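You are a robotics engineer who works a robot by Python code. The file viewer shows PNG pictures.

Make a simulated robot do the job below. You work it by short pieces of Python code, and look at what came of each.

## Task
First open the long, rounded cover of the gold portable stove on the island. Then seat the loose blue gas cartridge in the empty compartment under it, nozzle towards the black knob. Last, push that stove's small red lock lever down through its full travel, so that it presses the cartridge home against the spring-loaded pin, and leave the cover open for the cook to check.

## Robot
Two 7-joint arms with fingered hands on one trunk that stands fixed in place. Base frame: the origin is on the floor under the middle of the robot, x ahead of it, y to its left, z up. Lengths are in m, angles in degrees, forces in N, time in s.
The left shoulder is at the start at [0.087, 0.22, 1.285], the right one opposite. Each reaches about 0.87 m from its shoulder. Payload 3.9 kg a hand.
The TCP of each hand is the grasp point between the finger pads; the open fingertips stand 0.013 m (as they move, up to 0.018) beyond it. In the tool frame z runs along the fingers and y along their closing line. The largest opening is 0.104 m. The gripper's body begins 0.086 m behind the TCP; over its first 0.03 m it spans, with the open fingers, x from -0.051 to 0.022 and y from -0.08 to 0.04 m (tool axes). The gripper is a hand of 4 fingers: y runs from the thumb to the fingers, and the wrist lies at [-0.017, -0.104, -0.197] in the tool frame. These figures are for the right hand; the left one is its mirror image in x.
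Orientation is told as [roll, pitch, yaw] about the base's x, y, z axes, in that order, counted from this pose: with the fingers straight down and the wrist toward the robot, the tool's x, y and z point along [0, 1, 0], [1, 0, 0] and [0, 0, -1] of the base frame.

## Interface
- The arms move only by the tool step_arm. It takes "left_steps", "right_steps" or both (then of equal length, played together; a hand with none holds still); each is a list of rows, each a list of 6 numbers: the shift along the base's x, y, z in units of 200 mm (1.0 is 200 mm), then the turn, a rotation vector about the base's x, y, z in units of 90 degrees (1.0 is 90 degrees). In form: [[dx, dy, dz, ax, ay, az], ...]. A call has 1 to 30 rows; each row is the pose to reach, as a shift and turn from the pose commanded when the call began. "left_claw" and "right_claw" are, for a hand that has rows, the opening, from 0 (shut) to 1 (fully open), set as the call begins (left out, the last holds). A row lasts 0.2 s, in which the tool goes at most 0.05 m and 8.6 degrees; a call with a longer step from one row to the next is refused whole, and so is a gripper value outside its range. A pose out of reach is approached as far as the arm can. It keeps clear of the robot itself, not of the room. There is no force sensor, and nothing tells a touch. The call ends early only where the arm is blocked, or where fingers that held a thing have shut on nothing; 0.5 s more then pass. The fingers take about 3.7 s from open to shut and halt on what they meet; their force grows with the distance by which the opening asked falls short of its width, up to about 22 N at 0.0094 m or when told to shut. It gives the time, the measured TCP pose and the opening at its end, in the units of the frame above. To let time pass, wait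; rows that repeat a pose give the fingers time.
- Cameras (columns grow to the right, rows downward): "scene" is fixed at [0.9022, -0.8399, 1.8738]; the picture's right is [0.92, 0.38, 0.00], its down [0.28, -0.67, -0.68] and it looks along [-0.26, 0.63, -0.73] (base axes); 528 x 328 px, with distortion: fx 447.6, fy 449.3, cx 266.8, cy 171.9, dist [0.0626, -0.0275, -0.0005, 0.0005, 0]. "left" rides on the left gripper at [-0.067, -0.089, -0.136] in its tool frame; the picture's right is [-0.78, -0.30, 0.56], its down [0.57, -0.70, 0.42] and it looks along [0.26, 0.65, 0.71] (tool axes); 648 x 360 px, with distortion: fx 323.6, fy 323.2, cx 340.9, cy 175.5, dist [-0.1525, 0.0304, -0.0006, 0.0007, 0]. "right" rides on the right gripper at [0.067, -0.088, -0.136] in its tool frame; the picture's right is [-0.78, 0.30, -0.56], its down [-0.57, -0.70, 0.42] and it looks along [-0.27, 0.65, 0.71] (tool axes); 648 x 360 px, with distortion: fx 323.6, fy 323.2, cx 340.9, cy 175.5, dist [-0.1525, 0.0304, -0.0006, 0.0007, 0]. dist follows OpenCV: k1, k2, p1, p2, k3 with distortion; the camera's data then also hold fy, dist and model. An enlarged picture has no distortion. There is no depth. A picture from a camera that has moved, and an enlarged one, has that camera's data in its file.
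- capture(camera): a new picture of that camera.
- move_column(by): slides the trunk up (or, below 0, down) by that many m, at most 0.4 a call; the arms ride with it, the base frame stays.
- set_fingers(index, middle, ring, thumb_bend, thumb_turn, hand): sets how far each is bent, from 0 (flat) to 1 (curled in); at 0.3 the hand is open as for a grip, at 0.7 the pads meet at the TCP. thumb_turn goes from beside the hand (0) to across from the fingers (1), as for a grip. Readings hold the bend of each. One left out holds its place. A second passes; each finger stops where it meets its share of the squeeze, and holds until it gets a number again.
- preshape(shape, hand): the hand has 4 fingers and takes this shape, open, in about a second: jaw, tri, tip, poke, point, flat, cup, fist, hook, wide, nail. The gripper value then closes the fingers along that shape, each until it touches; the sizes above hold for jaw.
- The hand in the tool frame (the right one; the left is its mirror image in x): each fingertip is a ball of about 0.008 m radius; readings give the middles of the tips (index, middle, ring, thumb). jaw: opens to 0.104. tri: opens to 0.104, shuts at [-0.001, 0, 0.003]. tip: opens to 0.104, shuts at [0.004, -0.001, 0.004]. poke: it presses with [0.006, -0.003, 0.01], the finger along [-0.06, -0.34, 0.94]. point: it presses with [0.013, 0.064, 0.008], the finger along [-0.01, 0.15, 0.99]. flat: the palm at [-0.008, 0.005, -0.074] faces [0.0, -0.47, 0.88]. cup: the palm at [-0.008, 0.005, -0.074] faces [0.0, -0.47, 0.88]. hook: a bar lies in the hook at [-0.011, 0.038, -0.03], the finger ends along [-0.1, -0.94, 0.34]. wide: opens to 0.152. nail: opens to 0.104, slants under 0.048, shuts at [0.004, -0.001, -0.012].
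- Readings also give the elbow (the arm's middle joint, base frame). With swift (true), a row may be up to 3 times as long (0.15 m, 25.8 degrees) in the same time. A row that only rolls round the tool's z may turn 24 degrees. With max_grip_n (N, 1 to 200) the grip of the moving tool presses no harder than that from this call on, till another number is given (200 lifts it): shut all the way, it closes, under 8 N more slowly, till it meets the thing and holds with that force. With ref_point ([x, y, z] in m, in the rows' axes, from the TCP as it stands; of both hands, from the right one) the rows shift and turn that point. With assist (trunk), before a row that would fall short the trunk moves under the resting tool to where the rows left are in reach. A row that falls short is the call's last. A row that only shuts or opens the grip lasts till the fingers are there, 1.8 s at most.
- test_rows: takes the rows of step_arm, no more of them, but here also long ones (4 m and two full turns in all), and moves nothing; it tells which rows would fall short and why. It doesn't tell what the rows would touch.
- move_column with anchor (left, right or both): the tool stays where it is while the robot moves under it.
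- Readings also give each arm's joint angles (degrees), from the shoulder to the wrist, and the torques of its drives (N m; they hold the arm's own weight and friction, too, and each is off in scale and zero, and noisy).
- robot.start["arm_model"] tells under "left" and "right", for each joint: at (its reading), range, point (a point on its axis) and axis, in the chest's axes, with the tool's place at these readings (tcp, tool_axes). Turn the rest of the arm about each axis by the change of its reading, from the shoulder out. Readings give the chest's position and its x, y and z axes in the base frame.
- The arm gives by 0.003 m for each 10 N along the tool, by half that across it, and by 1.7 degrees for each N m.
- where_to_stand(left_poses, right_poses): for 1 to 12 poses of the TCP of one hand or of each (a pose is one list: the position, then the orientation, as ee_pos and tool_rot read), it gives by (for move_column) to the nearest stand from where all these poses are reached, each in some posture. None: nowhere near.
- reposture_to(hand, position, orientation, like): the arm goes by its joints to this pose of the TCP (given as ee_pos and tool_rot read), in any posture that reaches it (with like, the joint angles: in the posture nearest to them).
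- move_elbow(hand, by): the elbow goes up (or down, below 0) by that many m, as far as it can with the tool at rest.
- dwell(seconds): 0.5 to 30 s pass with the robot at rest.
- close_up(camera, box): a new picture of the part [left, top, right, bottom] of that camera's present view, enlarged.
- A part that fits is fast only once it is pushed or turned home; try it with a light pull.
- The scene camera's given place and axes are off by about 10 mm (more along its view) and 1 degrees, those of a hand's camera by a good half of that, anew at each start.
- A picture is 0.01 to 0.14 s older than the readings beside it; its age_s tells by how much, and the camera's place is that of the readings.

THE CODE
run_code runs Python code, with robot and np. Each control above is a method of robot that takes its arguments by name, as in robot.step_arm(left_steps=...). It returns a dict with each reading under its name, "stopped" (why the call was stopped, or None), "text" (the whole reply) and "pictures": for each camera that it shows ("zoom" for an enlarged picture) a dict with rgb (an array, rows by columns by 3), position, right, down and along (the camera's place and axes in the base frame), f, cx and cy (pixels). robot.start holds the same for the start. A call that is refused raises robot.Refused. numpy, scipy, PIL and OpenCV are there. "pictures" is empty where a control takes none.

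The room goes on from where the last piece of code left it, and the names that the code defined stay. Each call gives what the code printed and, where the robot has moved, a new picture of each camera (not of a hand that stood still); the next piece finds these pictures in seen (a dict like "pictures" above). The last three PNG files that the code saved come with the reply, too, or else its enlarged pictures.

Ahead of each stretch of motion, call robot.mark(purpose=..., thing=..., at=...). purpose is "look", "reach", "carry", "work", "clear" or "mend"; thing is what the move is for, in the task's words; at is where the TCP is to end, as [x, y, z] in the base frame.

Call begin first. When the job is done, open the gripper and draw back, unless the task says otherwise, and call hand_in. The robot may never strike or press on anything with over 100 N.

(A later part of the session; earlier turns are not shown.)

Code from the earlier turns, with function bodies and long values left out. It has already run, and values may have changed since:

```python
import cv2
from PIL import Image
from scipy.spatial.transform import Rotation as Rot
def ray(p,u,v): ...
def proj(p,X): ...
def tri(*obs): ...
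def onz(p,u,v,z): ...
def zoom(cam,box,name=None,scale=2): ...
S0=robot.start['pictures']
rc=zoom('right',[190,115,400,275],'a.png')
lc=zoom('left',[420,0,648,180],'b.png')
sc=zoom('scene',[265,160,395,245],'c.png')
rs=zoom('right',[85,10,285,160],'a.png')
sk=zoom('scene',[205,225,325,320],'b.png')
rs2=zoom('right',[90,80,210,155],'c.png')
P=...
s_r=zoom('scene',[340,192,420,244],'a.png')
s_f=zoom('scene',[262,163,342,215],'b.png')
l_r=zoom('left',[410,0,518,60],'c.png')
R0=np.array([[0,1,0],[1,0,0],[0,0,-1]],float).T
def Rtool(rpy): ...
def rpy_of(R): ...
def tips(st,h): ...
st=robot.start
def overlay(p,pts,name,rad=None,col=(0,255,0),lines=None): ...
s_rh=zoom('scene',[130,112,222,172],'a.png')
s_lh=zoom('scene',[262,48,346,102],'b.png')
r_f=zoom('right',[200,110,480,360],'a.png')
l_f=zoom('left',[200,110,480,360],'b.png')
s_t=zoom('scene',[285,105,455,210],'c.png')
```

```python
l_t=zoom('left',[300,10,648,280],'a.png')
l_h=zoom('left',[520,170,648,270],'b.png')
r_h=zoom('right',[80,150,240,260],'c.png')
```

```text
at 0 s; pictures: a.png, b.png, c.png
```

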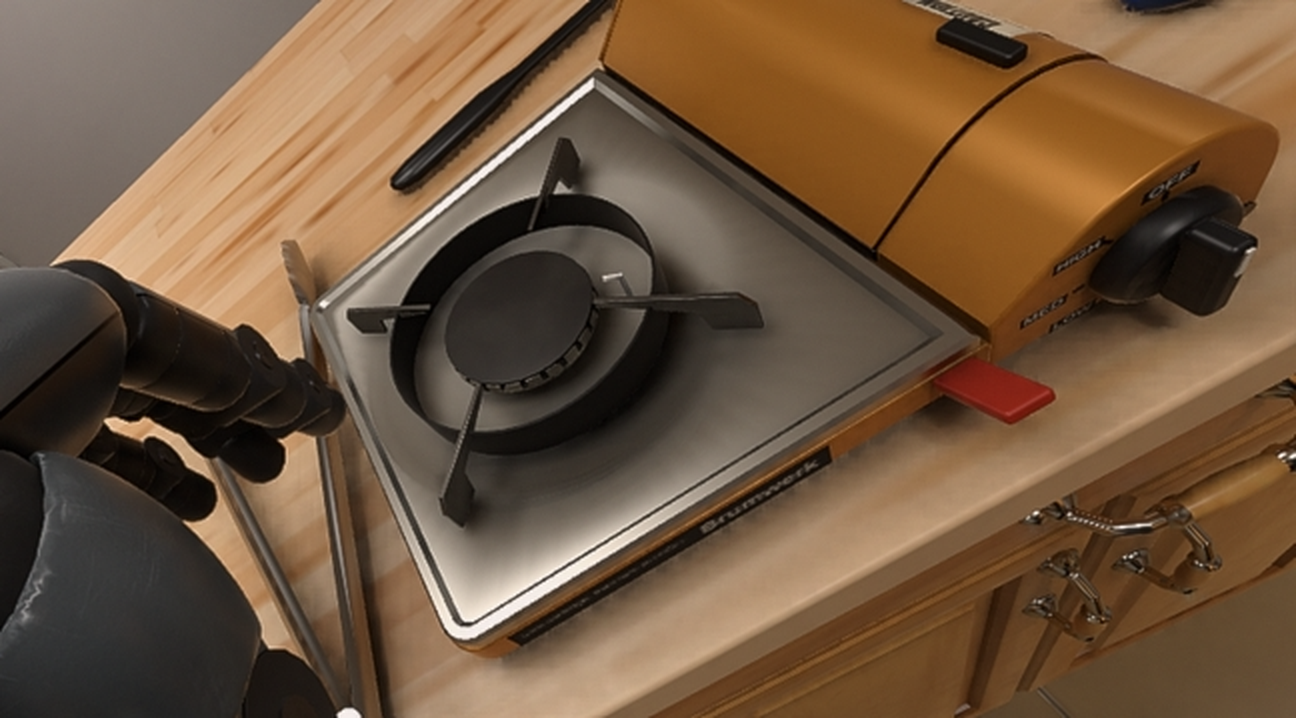

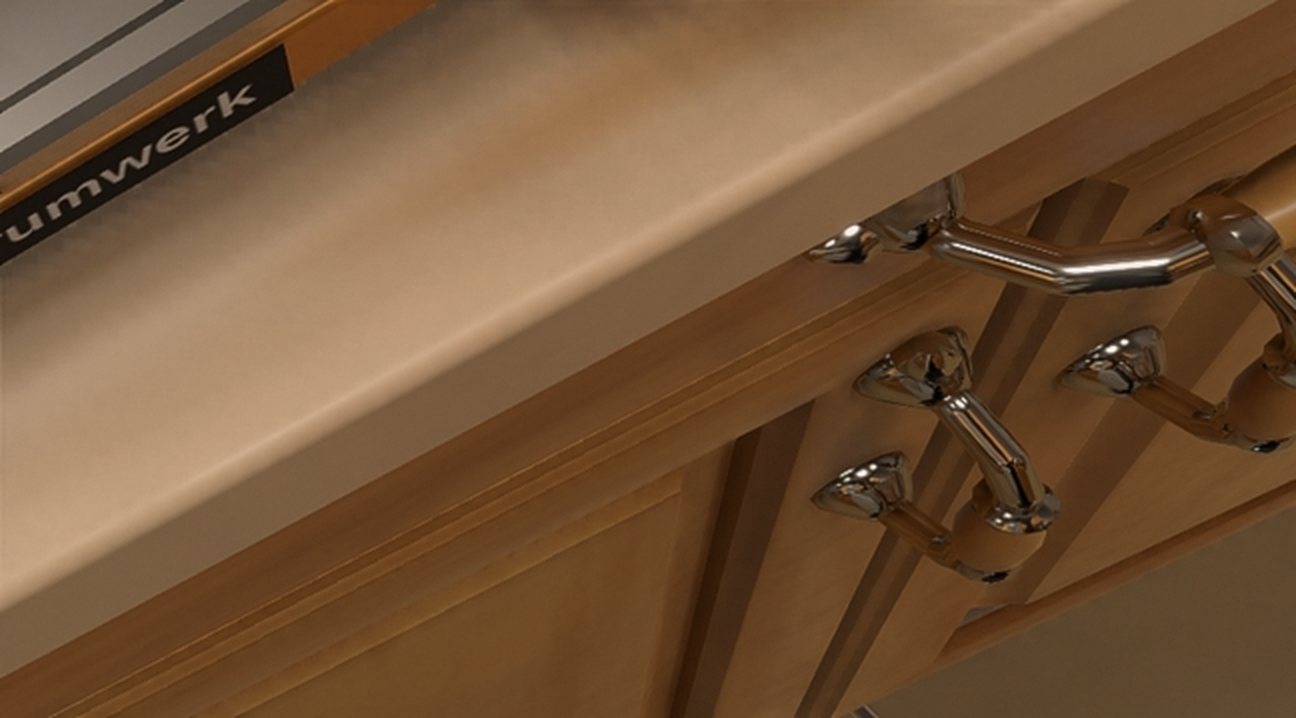

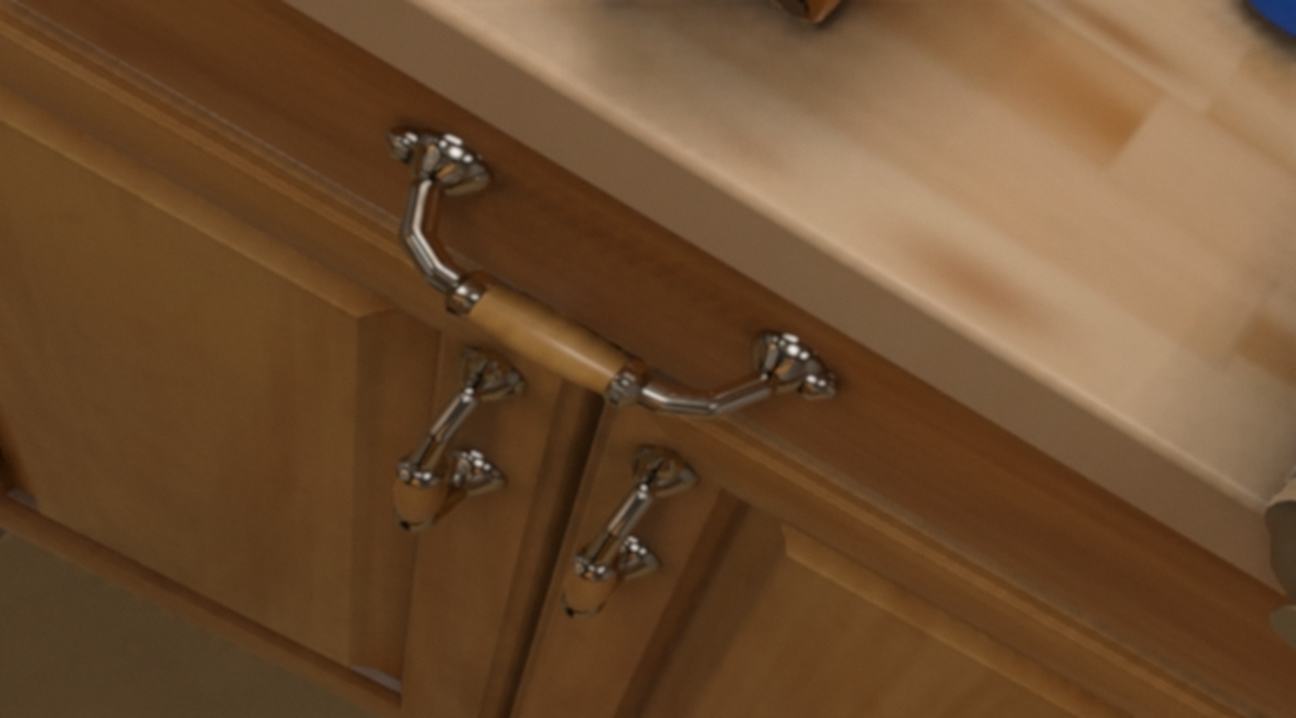

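```python
from scipy.optimize import least_squares
for p in [rc,rs,rs2,r_f,r_h,S0['right']]: p['cam']='right'
for p in [lc,l_r,l_f,l_t,l_h,S0['left']]: p['cam']='left'
for p in [sc,sk,s_r,s_f,s_rh,s_lh,s_t,S0['scene']]: p['cam']='scene'
_zoom=zoom
def zoom(cam,box,name=None,scale=2):
    p=_zoom(cam,box,name,scale);p['cam']=cam;return p
CAL={c:np.zeros(6) for c in ['scene','left','right']}
def cor(p,cal=None):
    c=(cal or CAL)[p['cam']]
    A=np.c_[p['right'],p['down'],p['along']];U,_,Vt=np.linalg.svd(A);A=U@Vt
    q=dict(p);q['position']=np.array(p['position'])+A@c[:3]
    B=A@Rot.from_rotvec(c[3:]).as_matrix();q['right'],q['down'],q['along']=B.T
    return q
OBS={k:list(v) for k,v in P.items() if k not in('rest',)}
OBS['trayFR']=[(lc,838,545),(rs2,433,250),(s_f,376,163)]
OBS['trayBR']=[(l_r,440,246),(rs,868,143),(s_r,622,166)]
OBS['trayFR']=[(lc,838,545),(rs2,433,234),(s_f,376,163)]
OBS['innerFR']=[(lc,786,538),(rs2,428,190),(s_f,419,150)]
OBS['innerBR']=[(l_r,421,286),(rs,851,135),(s_r,601,137)]
OBS['pin']=[(lc,1240,349),(rs2,935,661),(s_f,203,515)]
OBS['suppFR']=[(lc,518,529),(rs,408,292),(s_f,684,100)]
OBS['suppBR']=[(rs,704,118),(sc,846,211)]
OBS['suppFL']=[(l_t,461,526),(s_t,293,188)]
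OBS['suppFLin']=[(l_t,480,385),(s_t,365,236)]
OBS['suppBRin']=[(lc,172,381),(rs,524,23),(sc,760,39)]
OBS['suppBLin']=[(l_t,429,307),(s_t,507,275)]
OBS['suppFRin']=[(lc,267,488),(rs,381,86),(s_t,322,333)]
OBS['tong']=[(l_f,650,522),(s_t,250,53)]
OBS['brandR']=[(l_h,295,90),(rs2,35,107)]
OBS['C']=[(rc,672,535),(sk,288,210)]
OBS['n']=[(rc,574,457),(sk,343,103)]
OBS['g']=[(rc,672,264),(sk,568,160)]
OBS['wood1']=[(r_h,1113,166),(sk,634,79)]
OBS['hnd1']=[(l_h,1023,510),(r_h,417,473)]
OBS['hnd1b']=[(l_h,994,576),(r_h,405,525)]
OBS['hnd2']=[(l_h,1235,235),(r_h,467,295)]
OBS['doorc']=[(l_h,980,612),(r_h,378,676)]
tr,tl=tips(st,'right'),tips(st,'left')
KNOWN=[(s_rh,281,268,tr[3]),(s_rh,749,563,tr[2]),(s_rh,825,494,tr[1]),(s_lh,722,517,tl[0]),(s_lh,245,361,tl[3]),(s_lh,762,470,tl[1]),
(rc,874,180,tr[0]),(rc,987,264,tr[1]),(l_f,615,143,tl[0]),(l_f,545,199,tl[1]),(l_f,465,246,tl[2])]
SAMEZ=[('trayFR','trayBR'),('innerFR','innerBR'),('tabF','tabB'),('labelTL','labelTR'),('labelBL','labelBR'),('suppFRin','suppBLin'),('suppFLin','suppBRin'),('suppFRin','suppFLin'),('suppFR','suppBR')]
def bundle(verbose=True):
    global PT
    names=list(OBS);cams=['scene','left','right']
    X0=np.array([tri(*[(cor(p),u,v) for p,u,v in OBS[n]])[0] for n in names])
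    def prep(p,u,v):
        q=cor(p,{c:np.zeros(6) for c in cams});o,r=ray(q,u,v);A=np.c_[q['right'],q['down'],q['along']];return cams.index(p['cam']),o,A,A.T@r
    O=[(i,)+prep(*o) for i,n in enumerate(names) for o in OBS[n]]
    Kn=[(X,)+prep(p,u,v) for p,u,v,X in KNOWN]
    def f(x):
        C=x[:18].reshape(3,6);X=x[18:].reshape(-1,3);Rs=[Rot.from_rotvec(c[3:]).as_matrix() for c in C];res=[]
        def e(Xw,ci,o,A,r):
            d=Rs[ci].T@(A.T@(Xw-o)-C[ci,:3]);return np.cross(d,r),np.linalg.norm(d)
        for i,ci,o,A,r in O:
            a,d=e(X[i],ci,o,A,r);res+=list(a/(0.0003+0.0006*d))
        for Xw,ci,o,A,r in Kn: res+=list(e(Xw,ci,o,A,r)[0]/0.0012)
        for a,b in SAMEZ: res.append((X[names.index(a),2]-X[names.index(b),2])/0.0005)
        res+=list(C[0]/np.array([.007,.007,.012,.012,.012,.012]))+list((C[1:]/np.array([.004,.004,.006,.007,.007,.007])).ravel())
        return np.array(res)
    s=least_squares(f,np.r_[np.concatenate([CAL[c] for c in cams]),X0.ravel()],loss='soft_l1',f_scale=2)
    for i,c in enumerate(cams): CAL[c]=s.x[6*i:6*i+6];print(c,(CAL[c][:3]*1000).round(1),np.degrees(CAL[c][3:]).round(2))
    PT={n:s.x[18+3*i:21+3*i] for i,n in enumerate(names)}
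    if verbose:
        for n in names: print(n,PT[n].round(4),tri(*[(cor(p),u,v) for p,u,v in OBS[n]])[1])
        print('known',[round(float(np.linalg.norm(np.cross(X-ray(cor(p),u,v)[0],ray(cor(p),u,v)[1]))),4) for p,u,v,X in KNOWN])
bundle()
```

```text
scene [ 5.  -7.1 10.4] [-0.01 -0.43 -0.06]
left [-0.3 -4.   6.8] [-0.22 -0.27  0.12]
right [ 4.7  2.1 -4.2] [0.58 0.42 0.32]
tabF [ 0.6987 -0.1097  1.0224] [0.0002, 0.0004, 0.0005]
tabB [ 0.7261 -0.1088  1.0221] [0.0004, 0.0006, 0.0003]
levL [ 0.604  -0.0295  0.9854] [0.0008, 0.001, 0.0015]
levR [ 0.6035 -0.0423  0.9864] [0.0003, 0.0004, 0.0004]
trayFR [ 0.6362 -0.0461  0.9784] [0.0007, 0.0012, 0.0007]
trayBR [ 0.8988 -0.0457  0.9783] [0.0003, 0.0002, 0.0004]
knobm [ 0.6081 -0.1013  0.9955] [0.0001, 0.0001, 0.0001]
spark [0.7511 0.034  0.9915] [0.0003, 0.0003, 0.0003]
labelTL [ 0.7099 -0.1168  1.0161] [0.0001, 0.0001]
labelTR [ 0.8677 -0.1169  1.0161] [0.0004, 0.0004]
labelBL [ 0.7104 -0.1406  0.9895] [0.0004, 0.0004]
labelBR [ 0.8674 -0.1406  0.9894] [0.0001, 0.0001]
innerFR [ 0.6435 -0.0402  0.979 ] [0.0004, 0.0003, 0.0003]
innerBR [ 0.8938 -0.0399  0.979 ] [0.0003, 0.0005, 0.0003]
pin [ 0.6331 -0.1355  0.9612] [0.0005, 0.0011, 0.0012]
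suppFR [ 0.6899 -0.0016  0.9765] [0.0003, 0.0005, 0.0002]
suppBR [ 0.847  -0.0015  0.9766] [0.0003, 0.0003]
suppFL [0.6906 0.1558 0.9767] [0.0002, 0.0002]
suppFLin [0.7357 0.1096 1.0006] [0.0004, 0.0004]
suppBRin [0.8014 0.0443 1.0004] [0.0003, 0.0001, 0.0002]
suppBLin [0.8013 0.1103 1.0007] [0.0, 0.0]
suppFRin [0.736  0.0445 1.0006] [0.0006, 0.0004, 0.0003]
tong [0.6378 0.2538 0.9664] [0.0005, 0.0005]
brandR [0.6341 0.0122 0.9526] [0.0001, 0.0001]
C [ 0.6039 -0.3449  0.9984] [0.0003, 0.0003]
n [ 0.6049 -0.3031  1.0043] [0.0001, 0.0001]
g [ 0.6845 -0.2997  1.0123] [0.0002, 0.0002]
wood1 [ 0.6644 -0.213   0.9281] [0.0051, 0.0051]
hnd1 [ 0.5851 -0.093   0.6628] [0.0009, 0.0009]
hnd1b [ 0.5824 -0.0924  0.6116] [0.0013, 0.0013]
hnd2 [ 0.5861 -0.1001  0.8224] [0.0003, 0.0003]
doorc [ 0.5868 -0.1157  0.4778] [0.0133, 0.0133]
known [0.0009, 0.0005, 0.0001, 0.0009, 0.0008, 0.0005, 0.001, 0.0006, 0.0003, 0.0007, 0.0007]
at 0 s; pictures: none, as the robot has not moved
```

```python
del OBS['wood1'],OBS['doorc']
bundle()
def ortho(p,z,xr=(0.52,1.0),yr=(-0.5,0.1),res=0.0006):
    xs=np.arange(xr[1],xr[0],-res);ys=np.arange(yr[1],yr[0],-res)
    Y,X=np.meshgrid(ys,xs);q=proj(cor(p),np.c_[X.ravel(),Y.ravel(),np.full(X.size,z)]).reshape(X.shape+(2,)).astype(np.float32)
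    return cv2.remap(np.ascontiguousarray(p['rgb']),q[...,0],q[...,1],cv2.INTER_LINEAR)
s_w=zoom('scene',[215,190,400,320],'tmp.png');r_w=zoom('right',[140,30,380,230],'tmp.png')
for xr,yr in [((0.62,0.70),(-0.25,-0.17)),((0.8,0.93),(-0.36,-0.18))]:
    out=[]
    for z in np.arange(0.90,0.96,0.002):
        a,b=[ortho(p,z,xr,yr,0.001).astype(float)[...,2] for p in (s_w,r_w)]
        a,b=[cv2.GaussianBlur(i,(0,0),1)-cv2.GaussianBlur(i,(0,0),8) for i in (a,b)]
        out.append((round(np.corrcoef(a.ravel(),b.ravel())[0,1],3),round(z,3)))
    print(sorted(out)[::-1][:4])
def onx(p,u,v,x):
    o,r=ray(cor(p),u,v);return (o+r*(x-o[0])/r[0]).round(4)
def ony(p,u,v,y):
    o,r=ray(cor(p),u,v);return (o+r*(y-o[1])/r[1]).round(4)
def T(*obs): return tri(*[(cor(p),u,v) for p,u,v in obs])
print('seam',T((lc,685,413),(rs2,700,78),(s_f,570,238)))
for uv in [(700,78),(790,75),(870,71),(930,85),(990,114),(1060,160),(1120,220),(1170,290),(1197,360),(1197,420),(1182,465)]: print(onx(rs2,*uv,0.690))
```

```text
scene [ 2.8 -5.3 13.3] [ 0.1  -0.33 -0.01]
left [-0.3 -3.2  7.2] [-0.05 -0.27  0.21]
right [ 5.4  1.3 -4.9] [0.4  0.3  0.41]
tabF [ 0.6982 -0.1094  1.0224] [0.0003, 0.0005, 0.0005]
tabB [ 0.7256 -0.1086  1.0221] [0.0003, 0.0005, 0.0003]
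levL [ 0.6036 -0.0289  0.9856] [0.0008, 0.001, 0.0015]
levR [ 0.6031 -0.0417  0.9865] [0.0003, 0.0004, 0.0004]
trayFR [ 0.6358 -0.0456  0.9786] [0.0007, 0.0012, 0.0007]
trayBR [ 0.898  -0.046   0.9785] [0.0003, 0.0005, 0.0005]
knobm [ 0.6077 -0.1007  0.9954] [0.0001, 0.0002, 0.0001]
spark [0.7506 0.034  0.9918] [0.0003, 0.0003, 0.0003]
labelTL [ 0.7093 -0.1167  1.0162] [0.0001, 0.0001]
labelTR [ 0.8667 -0.1172  1.0162] [0.0003, 0.0003]
labelBL [ 0.7097 -0.1404  0.9896] [0.0003, 0.0003]
labelBR [ 0.8664 -0.1408  0.9895] [0.0, 0.0]
innerFR [ 0.6431 -0.0398  0.9792] [0.0004, 0.0002, 0.0003]
innerBR [ 0.893  -0.0401  0.9793] [0.0001, 0.0003, 0.0002]
pin [ 0.6325 -0.135   0.9611] [0.0005, 0.0009, 0.0011]
suppFR [ 0.6895 -0.0013  0.9768] [0.0004, 0.0005, 0.0002]
suppBR [ 0.8463 -0.0017  0.9768] [0.0004, 0.0004]
suppFL [0.6904 0.1557 0.9772] [0.0001, 0.0001]
suppFLin [0.7354 0.1095 1.0009] [0.0004, 0.0004]
suppBRin [0.8009 0.0441 1.0008] [0.0003, 0.0001, 0.0002]
suppBLin [0.8009 0.1101 1.001 ] [0.0, 0.0]
suppFRin [0.7356 0.0446 1.0009] [0.0006, 0.0003, 0.0003]
tong [0.638  0.2534 0.9672] [0.0006, 0.0006]
brandR [0.6337 0.0126 0.9531] [0.0001, 0.0001]
C [ 0.6029 -0.3445  0.9986] [0.0007, 0.0007]
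n [ 0.604  -0.3028  1.0045] [0.0002, 0.0002]
g [ 0.6836 -0.2995  1.0124] [0.0, 0.0]
hnd1 [ 0.5846 -0.0922  0.6623] [0.0, 0.0]
hnd1b [ 0.5819 -0.0916  0.6108] [0.0002, 0.0002]
hnd2 [ 0.5856 -0.0994  0.8222] [0.0001, 0.0001]
known [0.0006, 0.0004, 0.0002, 0.0009, 0.0008, 0.0005, 0.0009, 0.0007, 0.0002, 0.0008, 0.0007]
[(np.float64(0.988), np.float64(0.944)), (np.float64(0.876), np.float64(0.942)), (np.float64(0.818), np.float64(0.946)), (np.float64(0.57), np.float64(0.94))]
[(np.float64(0.475), np.float64(0.944)), (np.float64(0.438), np.float64(0.946)), (np.float64(0.355), np.float64(0.942)), (np.float64(0.261), np.float64(0.948))]
seam (array([ 0.6847, -0.051 ,  0.9825]), [0.0031, 0.0017, 0.0041])
[ 0.69   -0.0492  0.9782]
[ 0.69   -0.0628  0.9927]
[ 0.69   -0.0746  1.0055]
[ 0.69   -0.0839  1.0114]
[ 0.69   -0.0938  1.0141]
[ 0.69   -0.1059  1.0148]
[ 0.69   -0.1175  1.0111]
[ 0.69   -0.1285  1.0036]
[ 0.69   -0.1367  0.9922]
[ 0.69   -0.1405  0.9782]
[ 0.69   -0.1413  0.9647]
at 0 s; pictures: tmp.png
```

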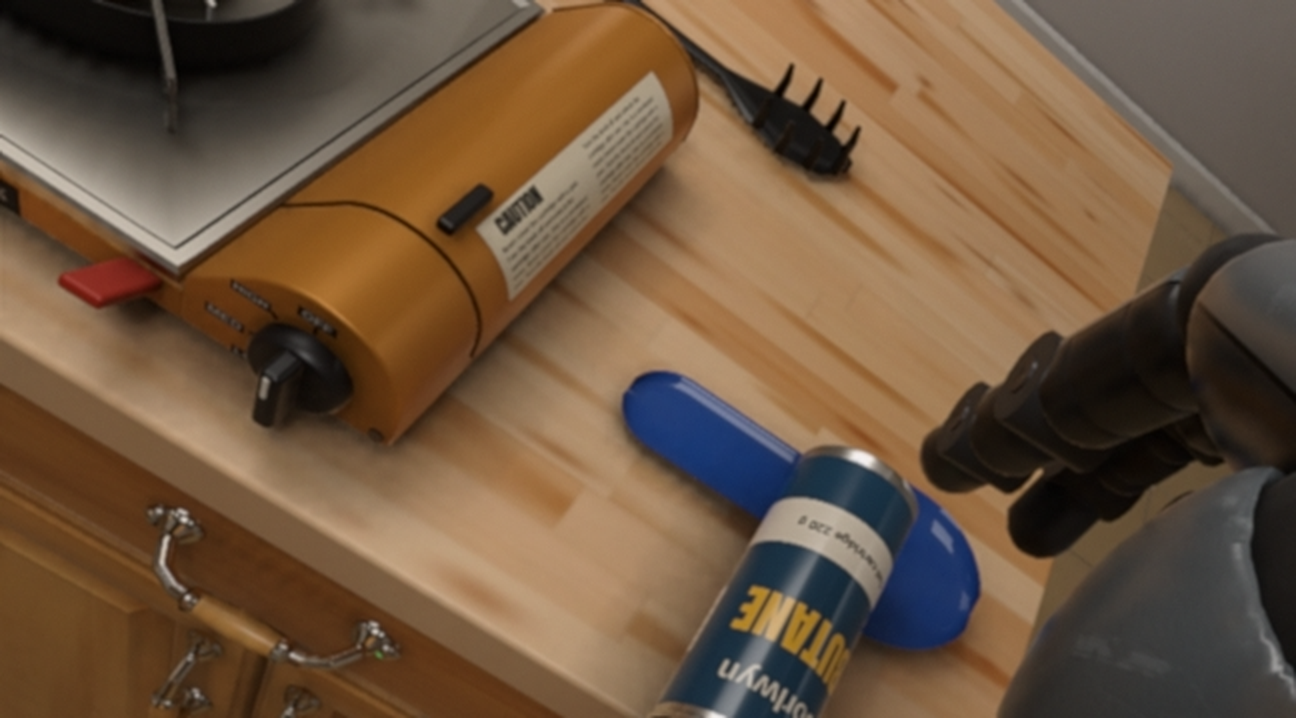

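```python
def fitcyl(sil,x0,fixr=None):
    def f(q):
        a=np.array([x0,q[0],q[1]]);d=np.array([1,q[2],q[3]]);d/=np.linalg.norm(d);res=[]
        for p,u,v in sil:
            o,r=ray(cor(p),u,v);n=np.cross(r,d);n/=np.linalg.norm(n);res.append(abs((o-a)@n)-(fixr or q[4]))
        return res
    return f
sil=[(rc,667,190),(rc,603,294),(rc,484,498),(rc,819,257),(rc,765,376),(rc,661,583),(sk,300,85),(sk,533,149),(sk,685,190),(sk,248,273),(sk,480,342),(sk,630,387)]
s=least_squares(fitcyl(sil,0.66),[-0.32,0.985,0,0,0.033]);print(s.x,np.round(s.fun,4))
ca=np.array([0.66,s.x[0],s.x[1]]);cd=np.array([1,s.x[2],s.x[3]]);cd/=np.linalg.norm(cd);cr=s.x[4]
def ring(c,d,r,n=60):
    u=np.cross(d,[0,0,1.]);u/=np.linalg.norm(u);w=np.cross(u,d);t=np.linspace(0,2*np.pi,n)
    return c+r*(np.outer(np.cos(t),u)+np.outer(np.sin(t),w))
L=[ring(ca+cd*t,cd,r) for t,r in[(-0.072,cr),(0.064,cr),(-0.094,0.018),(-0.104,0.002)]]
overlay(cor(rc),[],'a.png',lines=L);overlay(cor(sk),[],'b.png',lines=L)
print('edge',onz(cor(sk),430,5,.944),onz(cor(sk),105,597,.944),onz(cor(r_h),420,0,.944),onz(cor(r_h),1260,510,.944))
print('rest',[onz(cor(sk),*uv,.96) for uv in [(820,92),(497,480),(806,410),(600,612)]])
for uv in [(700,78),(790,75),(870,71),(930,85),(990,114),(1060,160),(1120,220),(1170,290),(1197,360),(1197,420),(1182,465)]: print(onx(rs2,*uv,0.6865))
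for uv in [(685,413),(780,275),(830,215),(900,165),(960,135),(1020,130)]: print('l',onx(lc,*uv,0.6865))
r_n=zoom('right',[225,222,315,277],'c.png')
```

```text
[-0.32116803  0.98451634  0.00735178  0.11775031  0.03215185] [-0.0003  0.0005 -0.0001 -0.0005  0.0008 -0.0003  0.     -0.0001  0.
  0.     -0.0001  0.    ]
edge [ 0.5944 -0.2148  0.944 ] [ 0.5943 -0.4636  0.944 ] [ 0.5927 -0.0761  0.944 ] [ 0.593  -0.2921  0.944 ]
rest [array([ 0.7408, -0.2072,  0.96  ]), array([ 0.6955, -0.3869,  0.96  ]), array([ 0.7776, -0.3258,  0.96  ]), array([ 0.7424, -0.4154,  0.96  ])]
[ 0.6865 -0.0512  0.9829]
[ 0.6865 -0.0647  0.9972]
[ 0.6865 -0.0763  1.0099]
[ 0.6865 -0.0855  1.0157]
[ 0.6865 -0.0952  1.0184]
[ 0.6865 -0.1072  1.0191]
[ 0.6865 -0.1187  1.0155]
[ 0.6865 -0.1296  1.0081]
[ 0.6865 -0.1377  0.9968]
[ 0.6865 -0.1415  0.9829]
[ 0.6865 -0.1422  0.9696]
l [ 0.6865 -0.0485  0.9829]
l [ 0.6865 -0.0735  1.011 ]
l [ 0.6865 -0.0851  1.0197]
l [ 0.6865 -0.1011  1.0202]
l [ 0.6865 -0.1149  1.0164]
l [ 0.6865 -0.1299  1.0043]
at 0 s; pictures: a.png, b.png, c.png
```

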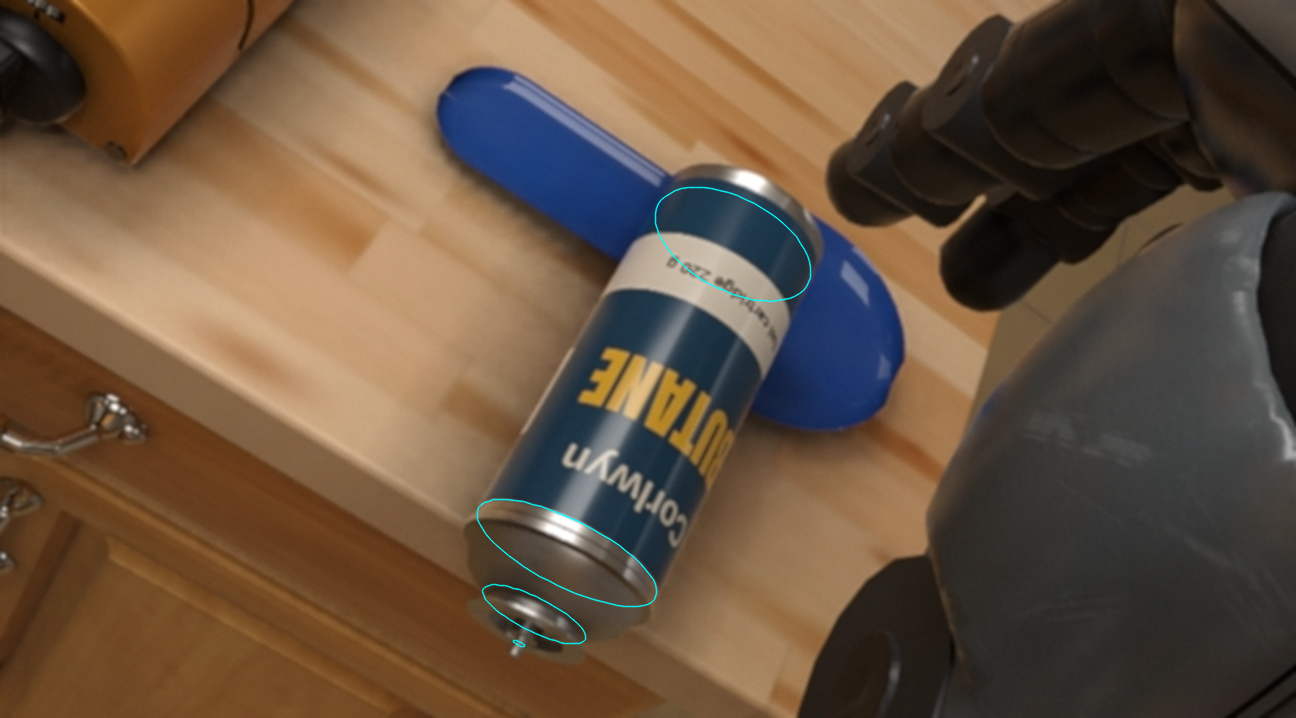

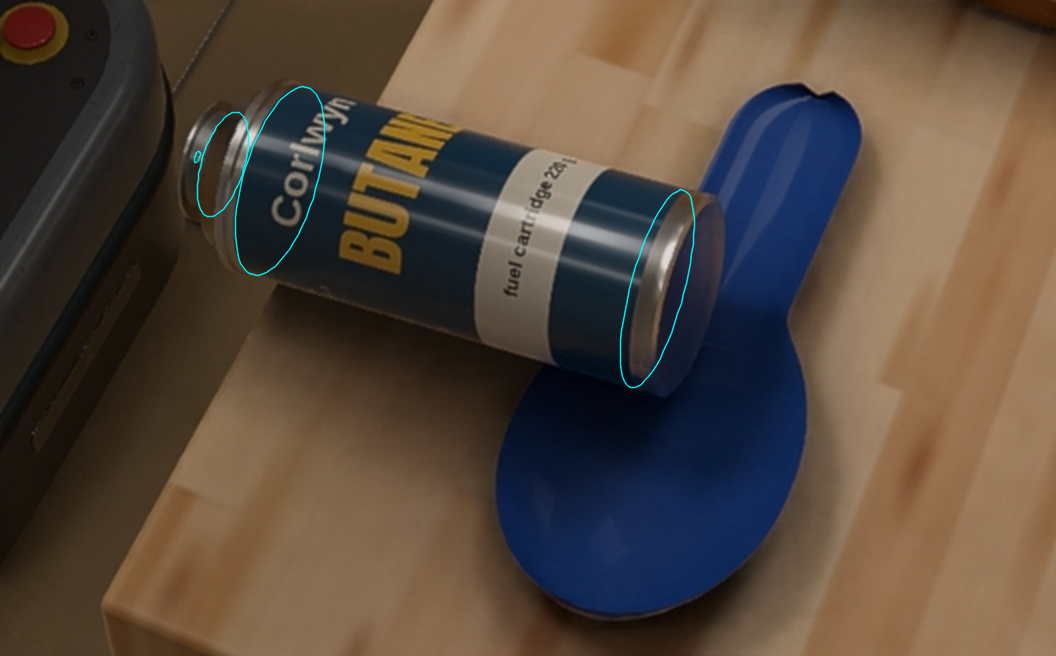

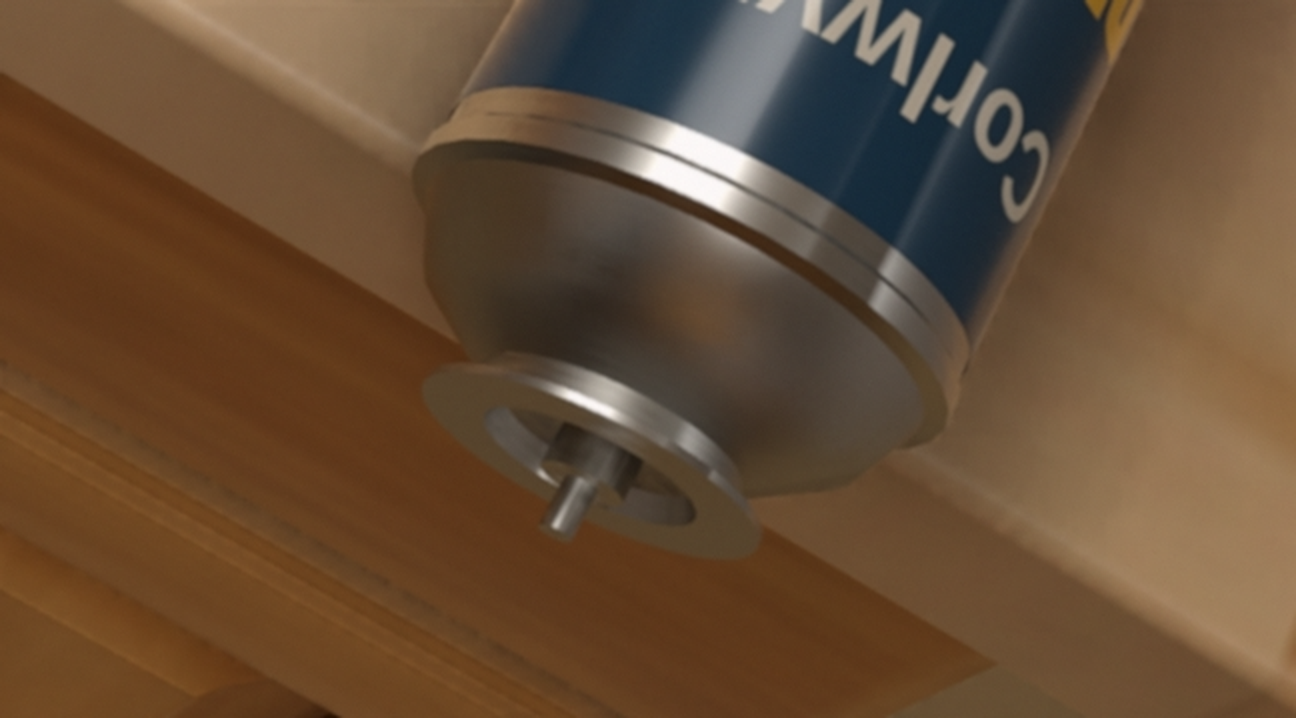

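```python
from scipy.interpolate import PchipInterpolator
from scipy.spatial.transform import Slerp
CMD={h:[np.array(st[h+'_ee_pos'],float),Rtool(st[h+'_tool_rot'])] for h in('left','right')}
def rows_of(h,poses):
    p0,R_0=CMD[h]
    return [[float(x) for x in np.r_[(np.array(p)-p0)/0.2,Rot.from_matrix(R@R_0.T).as_rotvec(degrees=True)/90]] for p,R in poses]
def path(h,way,v=0.035,w=7.0,nmin=3):
    ps=np.array([CMD[h][0]]+[np.array(p,float) for p,_ in way]);Rs=[CMD[h][1]]+[R for _,R in way]
    rv=np.array([Rot.from_matrix(R@Rs[0].T).as_rotvec(degrees=True) for R in Rs])
    d=np.maximum(np.maximum(np.linalg.norm(np.diff(ps,axis=0),axis=1)/v,np.linalg.norm(np.diff(rv,axis=0),axis=1)/w),1e-3)
    s=np.r_[0,np.cumsum(d)];fp=PchipInterpolator(s,ps);fr=PchipInterpolator(s,rv)
    n=max(nmin,int(np.ceil(s[-1])))
    while True:
        t=np.linspace(0,1,n+1);u=(0.4*t+0.6*(3*t**2-2*t**3))*s[-1]
        P_,V_=fp(u),fr(u)
        if np.linalg.norm(np.diff(P_,axis=0),axis=1).max()<=v*1.15 and np.linalg.norm(np.diff(V_,axis=0),axis=1).max()<=min(w*1.15,8.4):break
        n+=1
    return [(P_[i],Rot.from_rotvec(V_[i],degrees=True).as_matrix()@Rs[0]) for i in range(1,n+1)]
LAST=st
def show(r,h):
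    print('t',r['time_s'],'stopped',r['stopped'])
    for k in('ee_pos','tool_rot','width','bend','fingertips','joint angles','joint torques','elbow'):print(' ',k,r.get(h+'_'+k))
def go(h,poses,claw=None,**kw):
    global LAST
    a={h+'_steps':rows_of(h,poses)}
    if claw is not None:a[h+'_claw']=float(claw)
    r=robot.step_arm(**a,**kw);LAST=r
    if r['stopped']: print(r['text']);CMD[h]=[np.array(r[h+'_ee_pos']),Rtool(r[h+'_tool_rot'])]
    else: CMD[h]=[np.array(poses[-1][0],float),poses[-1][1]]
    show(r,h);print('  cmd',CMD[h][0].round(4),rpy_of(CMD[h][1]).round(1),'rows',len(poses));return r
def test(h,poses): print(robot.test_rows(**{h+'_steps':rows_of(h,poses)})['text'])
H=np.array([0,-0.135,0.961])
def swing(p,a): return H+Rot.from_euler('x',a,degrees=True).apply(np.array(p)-H)
g=np.array([0.712,-0.113,1.031])
seq=[(g+[0,0,0.03],Rtool([0,0,0])),(g,Rtool([0,0,0]))]+[(swing(g,a),Rtool([a*.45,0,0])) for a in(30,60,95)]
seq+=[([0.68,-0.27,1.10],Rtool([10,0,45])),([0.66,-0.321,1.08],Rtool([0,0,90])),([0.66,-0.321,0.99],Rtool([-7,0,90])),([0.7,-0.3,1.12],Rtool([0,0,90])),([0.8,-0.1,1.12],Rtool([0,0,90])),([0.8,-0.1,0.99],Rtool([0,0,90]))]
test('right',seq)
test('left',[([0.61,-0.035,1.02],Rtool([0,0,0])),([0.61,-0.035,0.96],Rtool([0,0,0]))])
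```

```text
right hand would fall short: row 5, 6, 7, 8, 9, 10, 11 (row 5: joint 7 at its end (1 is at the shoulder); short by 0.022 m and 8.0 degrees; no clear posture reaches the last pose from here; with assist the robot looks for a place from which the rows are in reach)
right fingertips at the last pose, as now bent (base frame): [[0.787, -0.041, 0.987], [0.81, -0.04, 0.986], [0.834, -0.041, 0.99], [0.799, -0.16, 0.989]]
every row is in reach
left fingertips at the last pose, as now bent (base frame): [[0.669, -0.047, 0.957], [0.67, -0.024, 0.956], [0.67, 0.0, 0.96], [0.55, -0.035, 0.959]]
at 0 s; pictures: scene
```

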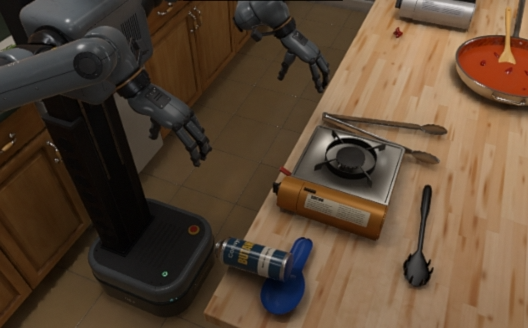

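```python
AM=robot.start['arm_model'];CH=np.array(st['chest position'])
def fk(h,q,all=False,ch=None):
    m=AM[h];R=np.eye(3);t=np.zeros(3);pts=[];ch=CH if ch is None else ch
    for i in range(7):
        a=np.array(m['axis'][i]);a=a/np.linalg.norm(a);p=np.array(m['point'][i])
        pts.append(R@p+t+ch)
        Ri=cv2.Rodrigues(a*np.radians(q[i]-m['at'][i]))[0];t=R@(p-Ri@p)+t;R=R@Ri
    out=(R@np.array(m['tcp'])+t+ch,R@np.array(m['tool_axes']).T)
    return out+(np.array(pts),) if all else out
def ik(h,p,R,q0,ch=None,wq=2e-5):
    lo,hi=np.array(AM[h]['range']).T;q0=np.clip(q0,lo+1.01,hi-1.01)
    def f(q):
        a,B=fk(h,q,ch=ch);return np.r_[a-p,0.2*cv2.Rodrigues(B@R.T)[0].ravel(),wq*(q-q0)]
    s=least_squares(f,q0,bounds=(lo+1,hi-1),max_nfev=60);return s.x,np.linalg.norm(s.fun[:6])
def chain(h,seq,q=None,ch=None):
    q=np.array(LAST[h+'_joint angles'] if q is None else q,float)
    for p,R in seq:
        q,e=ik(h,np.array(p),R,q,ch);print(np.round(p,3),rpy_of(R).round(0),q.round(0),round(e,4),'elbow',fk(h,q,True,ch)[2][3].round(2))
    return q
chain('right',seq)
rng=np.random.default_rng(0)
def sols(h,p,R,n=14,ch=None):
    lo,hi=np.array(AM[h]['range']).T;o=[]
    for i in range(n):
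        q,e=ik(h,np.array(p),R,rng.uniform(lo*.8,hi*.8),ch,wq=3e-6)
        if e<0.002:print('  ',q.round(0),'elbow',fk(h,q,True,ch)[2][3].round(2))
for p,r in [([0.8,-0.1,0.99],[0,0,90]),([0.66,-0.321,0.99],[-7,0,90])]:
    print(p,r);sols('right',p,Rtool(r))
print(robot.where_to_stand(right_poses=[list(map(float,p))+list(map(float,rpy_of(R))) for p,R in seq])['text'])
```

```text
[ 0.712 -0.113  1.061] [0. 0. 0.] [  62.   39.  -40.   71. -135.   72. -146.] 0.0 elbow [ 0.34 -0.34  1.21]
[ 0.712 -0.113  1.031] [0. 0. 0.] [  60.   38.  -41.   70. -136.   70. -146.] 0.0 elbow [ 0.34 -0.34  1.2 ]
[ 0.712 -0.151  1.033] [14.  0.  0.] [  51.   43.  -32.   70. -124.   62. -153.] 0.0 elbow [ 0.31 -0.37  1.18]
[ 0.712 -0.185  1.015] [27.  0.  0.] [  42.   43.  -23.   65. -111.   55. -165.] 0.0 elbow [ 0.28 -0.38  1.15]
[ 0.712 -0.207  0.977] [43.  0.  0.] [  37.   45.  -28.   60.  -90.   44. -171.] 0.0204 elbow [ 0.26 -0.4   1.13]
[ 0.68 -0.27  1.1 ] [10.  0. 45.] [  78.   78.  -80.   87.  -90.   41. -171.] 0.1097 elbow [ 0.26 -0.45  1.34]
[ 0.66  -0.321  1.08 ] [ 0.  0. 90.] [  97.   39. -146.   22. -163.  -91. -104.] 0.0048 elbow [ 0.36 -0.3   1.33]
[ 0.66  -0.321  0.99 ] [-7.  0. 90.] [  96.   43. -146.   39. -163.  -71. -116.] 0.0 elbow [ 0.36 -0.32  1.34]
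[ 0.7  -0.3   1.12] [ 0.  0. 90.] [  95.   33. -145.    7. -163.  -95.  -98.] 0.0139 elbow [ 0.37 -0.28  1.32]
[ 0.8  -0.1   1.12] [ 0.  0. 90.] [  99.   16. -143.    7. -163.  -74.  -86.] 0.0624 elbow [ 0.38 -0.19  1.31]
[ 0.8  -0.1   0.99] [ 0.  0. 90.] [  89.   12. -143.    7. -163.  -64.  -92.] 0.0685 elbow [ 0.38 -0.18  1.26]
[0.8, -0.1, 0.99] [0, 0, 90]
[0.66, -0.321, 0.99] [-7, 0, 90]
   [  86.   14.  114.   33.  -58.  -97. -124.] elbow [ 0.38 -0.24  1.27]
   [ 48.  40. -13.  57.  80. -94. -85.] elbow [ 0.31 -0.37  1.17]
   [ 52.  48. -29.  58.  95. -86. -84.] elbow [ 0.3  -0.39  1.19]
   [  74.   57. -104.   40.  -20.   72.   64.] elbow [ 0.32 -0.4   1.27]
   [ 76.   7. 104.  55. 133. 106.  40.] elbow [ 0.37 -0.22  1.21]
   [  96.   43. -146.   39. -162.  -71. -116.] elbow [ 0.36 -0.32  1.34]
   [  86.   13.  113.   33.  -57.  -97. -124.] elbow [ 0.38 -0.24  1.27]
   [  87.   14.  117.   33.  -61.  -96. -124.] elbow [ 0.38 -0.24  1.27]
   [ 66.  55. -82.  36. -38.  76.  69.] elbow [ 0.31 -0.4   1.25]
   [ 93.  15. 138.  58.  99.  92.  32.] elbow [ 0.38 -0.23  1.29]
   [ 58.  50. -49.  32. -67.  83.  72.] elbow [ 0.31 -0.39  1.21]
   [  51.   34.    9.   33. -123.   97.   71.] elbow [ 0.32 -0.35  1.17]
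by: None
at 0 s; pictures: scene
```

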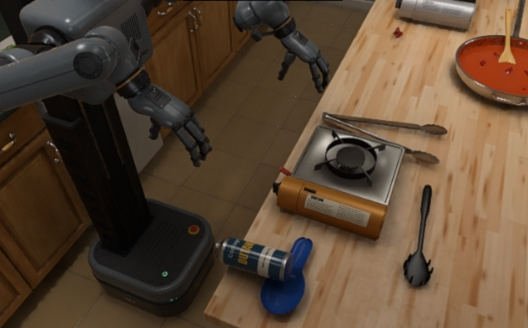

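```python
def Ry(a): return Rot.from_euler('y',a,degrees=True).as_matrix()
def Rx(a): return Rot.from_euler('x',a,degrees=True).as_matrix()
def Rz(a): return Rot.from_euler('z',a,degrees=True).as_matrix()
def Rc(tilt,yaw=90,roll=0): return Rx(roll)@Ry(-tilt)@Rz(yaw)@R0
cov=[(g+[0,0,0.03],Rtool([0,0,0])),(g,Rtool([0,0,0]))]+[(swing(g,a),Rtool([a*.45,0,0])) for a in(30,60,95)]
def cart(t,yaw):return [([0.65,-0.321,1.08],Rc(t+7,yaw)),([0.65,-0.321,0.985],Rc(t+7,yaw)),([0.7,-0.3,1.1],Rc(t,yaw)),([0.8,-0.1,1.1],Rc(t,yaw)),([0.8,-0.1,0.985],Rc(t,yaw))]
print('right, other wrist');chain('right',cov+[([0.68,-0.27,1.10],Rc(15,45,10))]+cart(25,90),[60,40,-40,70,50,-70,50])
print('right yaw -90');chain('right',cov[:4]+[([0.68,-0.27,1.10],Rc(15,-45,10))]+cart(25,-90))
print('left cover');chain('left',cov)
print('left cover pitched');chain('left',[(g,Rtool([-10,-15,0]))]+[(swing(g,a),Rx(a*.45-10)@Rtool([0,-15,0])) for a in(30,60,95)])
```

```text
right, other wrist
[ 0.712 -0.113  1.061] [0. 0. 0.] [ 58.  38. -49.  86.  39. -75.  52.] 0.0 elbow [ 0.33 -0.34  1.19]
[ 0.712 -0.113  1.031] [0. 0. 0.] [ 56.  37. -51.  85.  37. -72.  53.] 0.0 elbow [ 0.33 -0.34  1.17]
[ 0.712 -0.151  1.033] [14.  0.  0.] [ 48.  43. -42.  88.  46. -64.  49.] 0.0 elbow [ 0.3  -0.37  1.16]
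[ 0.712 -0.185  1.015] [27.  0.  0.] [ 41.  45. -34.  86.  59. -54.  41.] 0.0 elbow [ 0.27 -0.39  1.15]
[ 0.712 -0.207  0.977] [43.  0.  0.] [ 35.  42. -24.  76.  76. -48.  24.] 0.0 elbow [ 0.26 -0.39  1.12]
[ 0.68 -0.27  1.1 ] [ -3. -18.  44.] [ 35.  58. -18.  95.  82. -56. -22.] 0.0 elbow [ 0.23 -0.45  1.17]
[ 0.65  -0.321  1.08 ] [-32.  -0.  90.] [ 32.  60. -13.  93.  94. -71. -82.] 0.0 elbow [ 0.22 -0.46  1.18]
[ 0.65  -0.321  0.985] [-32.  -0.  90.] [ 26.  54. -15.  88.  89. -65. -89.] 0.0 elbow [ 0.21 -0.44  1.14]
[ 0.7 -0.3  1.1] [-25.   0.  90.] [ 50.  51. -19.  74.  90. -81. -81.] 0.0 elbow [ 0.29 -0.41  1.2 ]
[ 0.8 -0.1  1.1] [-25.   0.  90.] [ 82.  20. -33.  26.  84. -69. -87.] 0.0002 elbow [ 0.38 -0.22  1.28]
[ 0.8   -0.1    0.985] [-25.   0.  90.] [ 76.  16. -41.  21.  91. -58. -95.] 0.0082 elbow [ 0.37 -0.21  1.24]
right yaw -90
[ 0.712 -0.113  1.061] [0. 0. 0.] [  62.   39.  -40.   71. -135.   72. -146.] 0.0 elbow [ 0.34 -0.34  1.21]
[ 0.712 -0.113  1.031] [0. 0. 0.] [  60.   38.  -41.   70. -136.   70. -146.] 0.0 elbow [ 0.34 -0.34  1.2 ]
[ 0.712 -0.151  1.033] [14.  0.  0.] [  51.   43.  -32.   70. -124.   62. -153.] 0.0 elbow [ 0.31 -0.37  1.18]
[ 0.712 -0.185  1.015] [27.  0.  0.] [  42.   43.  -23.   65. -111.   55. -165.] 0.0 elbow [ 0.28 -0.38  1.15]
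[ 0.68 -0.27  1.1 ] [ 18.  -3. -47.] [  44.   53.  -21.   92. -149.   86. -105.] 0.0 elbow [ 0.27 -0.42  1.18]
[ 0.65  -0.321  1.08 ] [ 32.  -0. -90.] [  41.   52.  -24.   98. -163.  104.  -60.] 0.0 elbow [ 0.26 -0.42  1.17]
[ 0.65  -0.321  0.985] [ 32.  -0. -90.] [  39.   53.  -35.   93. -163.   94.  -50.] 0.0 elbow [ 0.25 -0.42  1.16]
[ 0.7 -0.3  1.1] [ 25.   0. -90.] [  57.   48.  -33.   79. -158.  104.  -65.] 0.0 elbow [ 0.32 -0.38  1.21]
[ 0.8 -0.1  1.1] [ 25.   0. -90.] [  93.    5.  -42.    8. -163.   83.  -62.] 0.0118 elbow [ 0.37 -0.13  1.31]
[ 0.8   -0.1    0.985] [ 25.   0. -90.] [  83.    3.  -47.    8. -163.   73.  -55.] 0.0225 elbow [ 0.36 -0.13  1.25]
left cover
[ 0.712 -0.113  1.061] [0. 0. 0.] [ 80.   8. -67.  55.  43. -72.  66.] 0.0 elbow [0.37 0.16 1.24]
[ 0.712 -0.113  1.031] [0. 0. 0.] [ 78.   7. -69.  53.  41. -69.  67.] 0.0 elbow [0.37 0.16 1.22]
[ 0.712 -0.151  1.033] [14.  0.  0.] [  98.  -15. -113.   21.   87.  -61.   61.] 0.0089 elbow [0.32 0.04 1.27]
[ 0.712 -0.185  1.015] [27.  0.  0.] [  98.  -21. -125.   21.   89.  -62.   63.] 0.0458 elbow [0.3  0.02 1.25]
[ 0.712 -0.207  0.977] [43.  0.  0.] [  93.  -22. -123.   24.   73.  -65.   63.] 0.0861 elbow [0.3  0.02 1.23]
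left cover pitched
[ 0.712 -0.113  1.031] [-10. -15.   0.] [ 66.  16. -68.  71.  18. -60.  82.] 0.0 elbow [0.36 0.22 1.18]
[ 0.712 -0.151  1.033] [  4. -15.  -1.] [ 75.   2. -73.  53.  21. -67.  78.] 0.0 elbow [0.35 0.14 1.2 ]
[ 0.712 -0.185  1.015] [ 18. -14.  -4.] [  96.  -22. -133.   21.   85.  -54.   75.] 0.0054 elbow [0.3  0.03 1.24]
[ 0.712 -0.207  0.977] [ 34. -13.  -8.] [  91.  -22. -128.   25.   66.  -58.   74.] 0.0458 elbow [0.3  0.03 1.22]
at 0 s; pictures: none, as the robot has not moved
```

```python
q0=np.array(st['right_joint angles'])
for tgt in ([0.69,-0.125,1.12],):
    q1,e=ik('right',np.array(tgt),Rtool([0,0,0]),np.array([50,50,-30,90,55,-75,45.]));print(q1.round(1),e)
    for t in np.linspace(0,1,11):
        p,R,pts=fk('right',q0+(q1-q0)*t,True);print(p.round(3),rpy_of(R).round(0),pts[3].round(2),pts[5].round(2))
```

```text
[ 58.6  41.3 -43.4  93.7  41.5 -83.7  51. ] 3.846461314511192e-06
[ 0.476 -0.288  1.248] [0. 0. 0.] [ 0.1  -0.5   1.36] [ 0.37 -0.3   1.44]
[ 0.504 -0.209  1.297] [37.  0. -9.] [ 0.11 -0.51  1.33] [ 0.38 -0.32  1.44]
[ 0.531 -0.171  1.382] [ 74.  13. -13.] [ 0.13 -0.51  1.3 ] [ 0.4  -0.34  1.44]
[ 0.563 -0.185  1.466] [114.  29.  -3.] [ 0.15 -0.5   1.28] [ 0.41 -0.35  1.43]
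[ 0.606 -0.236  1.515] [163.  36.  23.] [ 0.18 -0.5   1.25] [ 0.44 -0.35  1.42]
[ 0.659 -0.294  1.51 ] [-151.   25.   49.] [ 0.2  -0.48  1.23] [ 0.47 -0.35  1.41]
[ 0.712 -0.328  1.453] [-116.    3.   60.] [ 0.23 -0.46  1.22] [ 0.5  -0.33  1.39]
[ 0.751 -0.319  1.365] [-84. -17.  55.] [ 0.26 -0.44  1.21] [ 0.53 -0.3   1.37]
[ 0.762 -0.271  1.269] [-48. -27.  36.] [ 0.28 -0.42  1.2 ] [ 0.56 -0.26  1.35]
[ 0.74  -0.199  1.184] [-16. -19.  15.] [ 0.31 -0.39  1.2 ] [ 0.58 -0.2   1.33]
[ 0.69  -0.125  1.12 ] [0. 0. 0.] [ 0.33 -0.35  1.2 ] [ 0.59 -0.14  1.32]
at 0 s; pictures: none, as the robot has not moved
```

```python
cov=[([0.6,-0.2,1.15],Rtool([0,-5,0])),(g+[0,0,0.03],Rtool([-5,0,0])),(g,Rtool([-5,0,0]))]+[(swing(g,a),Rtool([a*.35-5,0,0])) for a in(30,60,95)]
def cart(t,roll,gx=0.79):return [([0.68,-0.27,1.10],Rc(15,-45,10)),([0.64,-0.321,1.08],Rc(t+7,-90,roll)),([0.64,-0.321,0.985],Rc(t+7,-90,roll)),([0.7,-0.3,1.1],Rc(t,-90,roll)),([gx-.02,-0.1,1.1],Rc(t,-90,roll)),([gx,-0.1,0.985],Rc(t,-90,roll))]
for t,roll in[(25,10),(30,0),(30,10),(35,5),(40,5)]:
    print(t,roll);test('right',cov+cart(t,roll))
chain('right',cov+cart(35,5));
```

```text
25 10
right hand would fall short: row 12 (row 12: joint 5 at its end (1 is at the shoulder); short by 0.017 m and 0.0 degrees; another posture of the arm reaches the last pose; with assist the robot looks for a place from which the rows are in reach)
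right fingertips at the last pose, as now bent (base frame): [[0.801, -0.158, 0.977], [0.78, -0.158, 0.967], [0.757, -0.156, 0.96], [0.789, -0.041, 0.995]]
30 0
right hand would fall short: row 12 (row 12: joint 5 at its end (1 is at the shoulder); short by 0.019 m and 0.0 degrees; another posture of the arm reaches the last pose; with assist the robot looks for a place from which the rows are in reach)
right fingertips at the last pose, as now bent (base frame): [[0.801, -0.159, 0.989], [0.781, -0.16, 0.976], [0.758, -0.159, 0.968], [0.789, -0.04, 0.984]]
30 10
every row is in reach
right fingertips at the last pose, as now bent (base frame): [[0.801, -0.159, 0.978], [0.781, -0.158, 0.966], [0.758, -0.155, 0.958], [0.789, -0.041, 0.995]]
35 5
every row is in reach
right fingertips at the last pose, as now bent (base frame): [[0.8, -0.159, 0.984], [0.782, -0.159, 0.97], [0.76, -0.157, 0.96], [0.789, -0.04, 0.99]]
40 5
every row is in reach
right fingertips at the last pose, as now bent (base frame): [[0.8, -0.159, 0.985], [0.783, -0.159, 0.97], [0.762, -0.157, 0.958], [0.789, -0.04, 0.99]]
[ 0.6  -0.2   1.15] [ 0. -5.  0.] [  47.   64.  -24.  105. -125.   81. -142.] 0.0 elbow [ 0.25 -0.45  1.23]
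[ 0.712 -0.113  1.061] [-5.  0.  0.] [  62.   37.  -39.   70. -141.   76. -148.] 0.0 elbow [ 0.34 -0.33  1.21]
[ 0.712 -0.113  1.031] [-5.  0.  0.] [  60.   36.  -40.   70. -142.   74. -147.] 0.0 elbow [ 0.34 -0.33  1.19]
[ 0.712 -0.151  1.033] [6. 0. 0.] [  53.   41.  -33.   71. -133.   67. -152.] 0.0 elbow [ 0.32 -0.36  1.18]
[ 0.712 -0.185  1.015] [16.  0.  0.] [  45.   43.  -26.   68. -122.   60. -160.] 0.0 elbow [ 0.29 -0.38  1.16]
[ 0.712 -0.207  0.977] [28.  0.  0.] [  44.   49.  -39.   60.  -93.   44. -171.] 0.0004 elbow [ 0.28 -0.4   1.16]
[ 0.68 -0.27  1.1 ] [ 18.  -3. -47.] [  52.   62.  -36.   91. -139.   80.  -97.] 0.0 elbow [ 0.27 -0.44  1.23]
[ 0.64  -0.321  1.08 ] [ 42.   5. -90.] [  38.   62.  -28.  105. -156.   95.  -44.] 0.0 elbow [ 0.23 -0.45  1.19]
[ 0.64  -0.321  0.985] [ 42.   5. -90.] [  34.   58.  -36.  100. -163.   87.  -37.] 0.0 elbow [ 0.23 -0.44  1.16]
[ 0.7 -0.3  1.1] [ 35.   5. -90.] [  53.   53.  -33.   86. -155.   97.  -54.] 0.0 elbow [ 0.3  -0.41  1.21]
[ 0.77 -0.1   1.1 ] [ 35.   5. -90.] [  76.   20.  -44.   49. -163.   96.  -48.] 0.0 elbow [ 0.38 -0.23  1.25]
[ 0.79  -0.1    0.985] [ 35.   5. -90.] [  77.    8.  -50.   23. -163.   76.  -44.] 0.0 elbow [ 0.37 -0.17  1.23]
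at 0 s; pictures: scene
```

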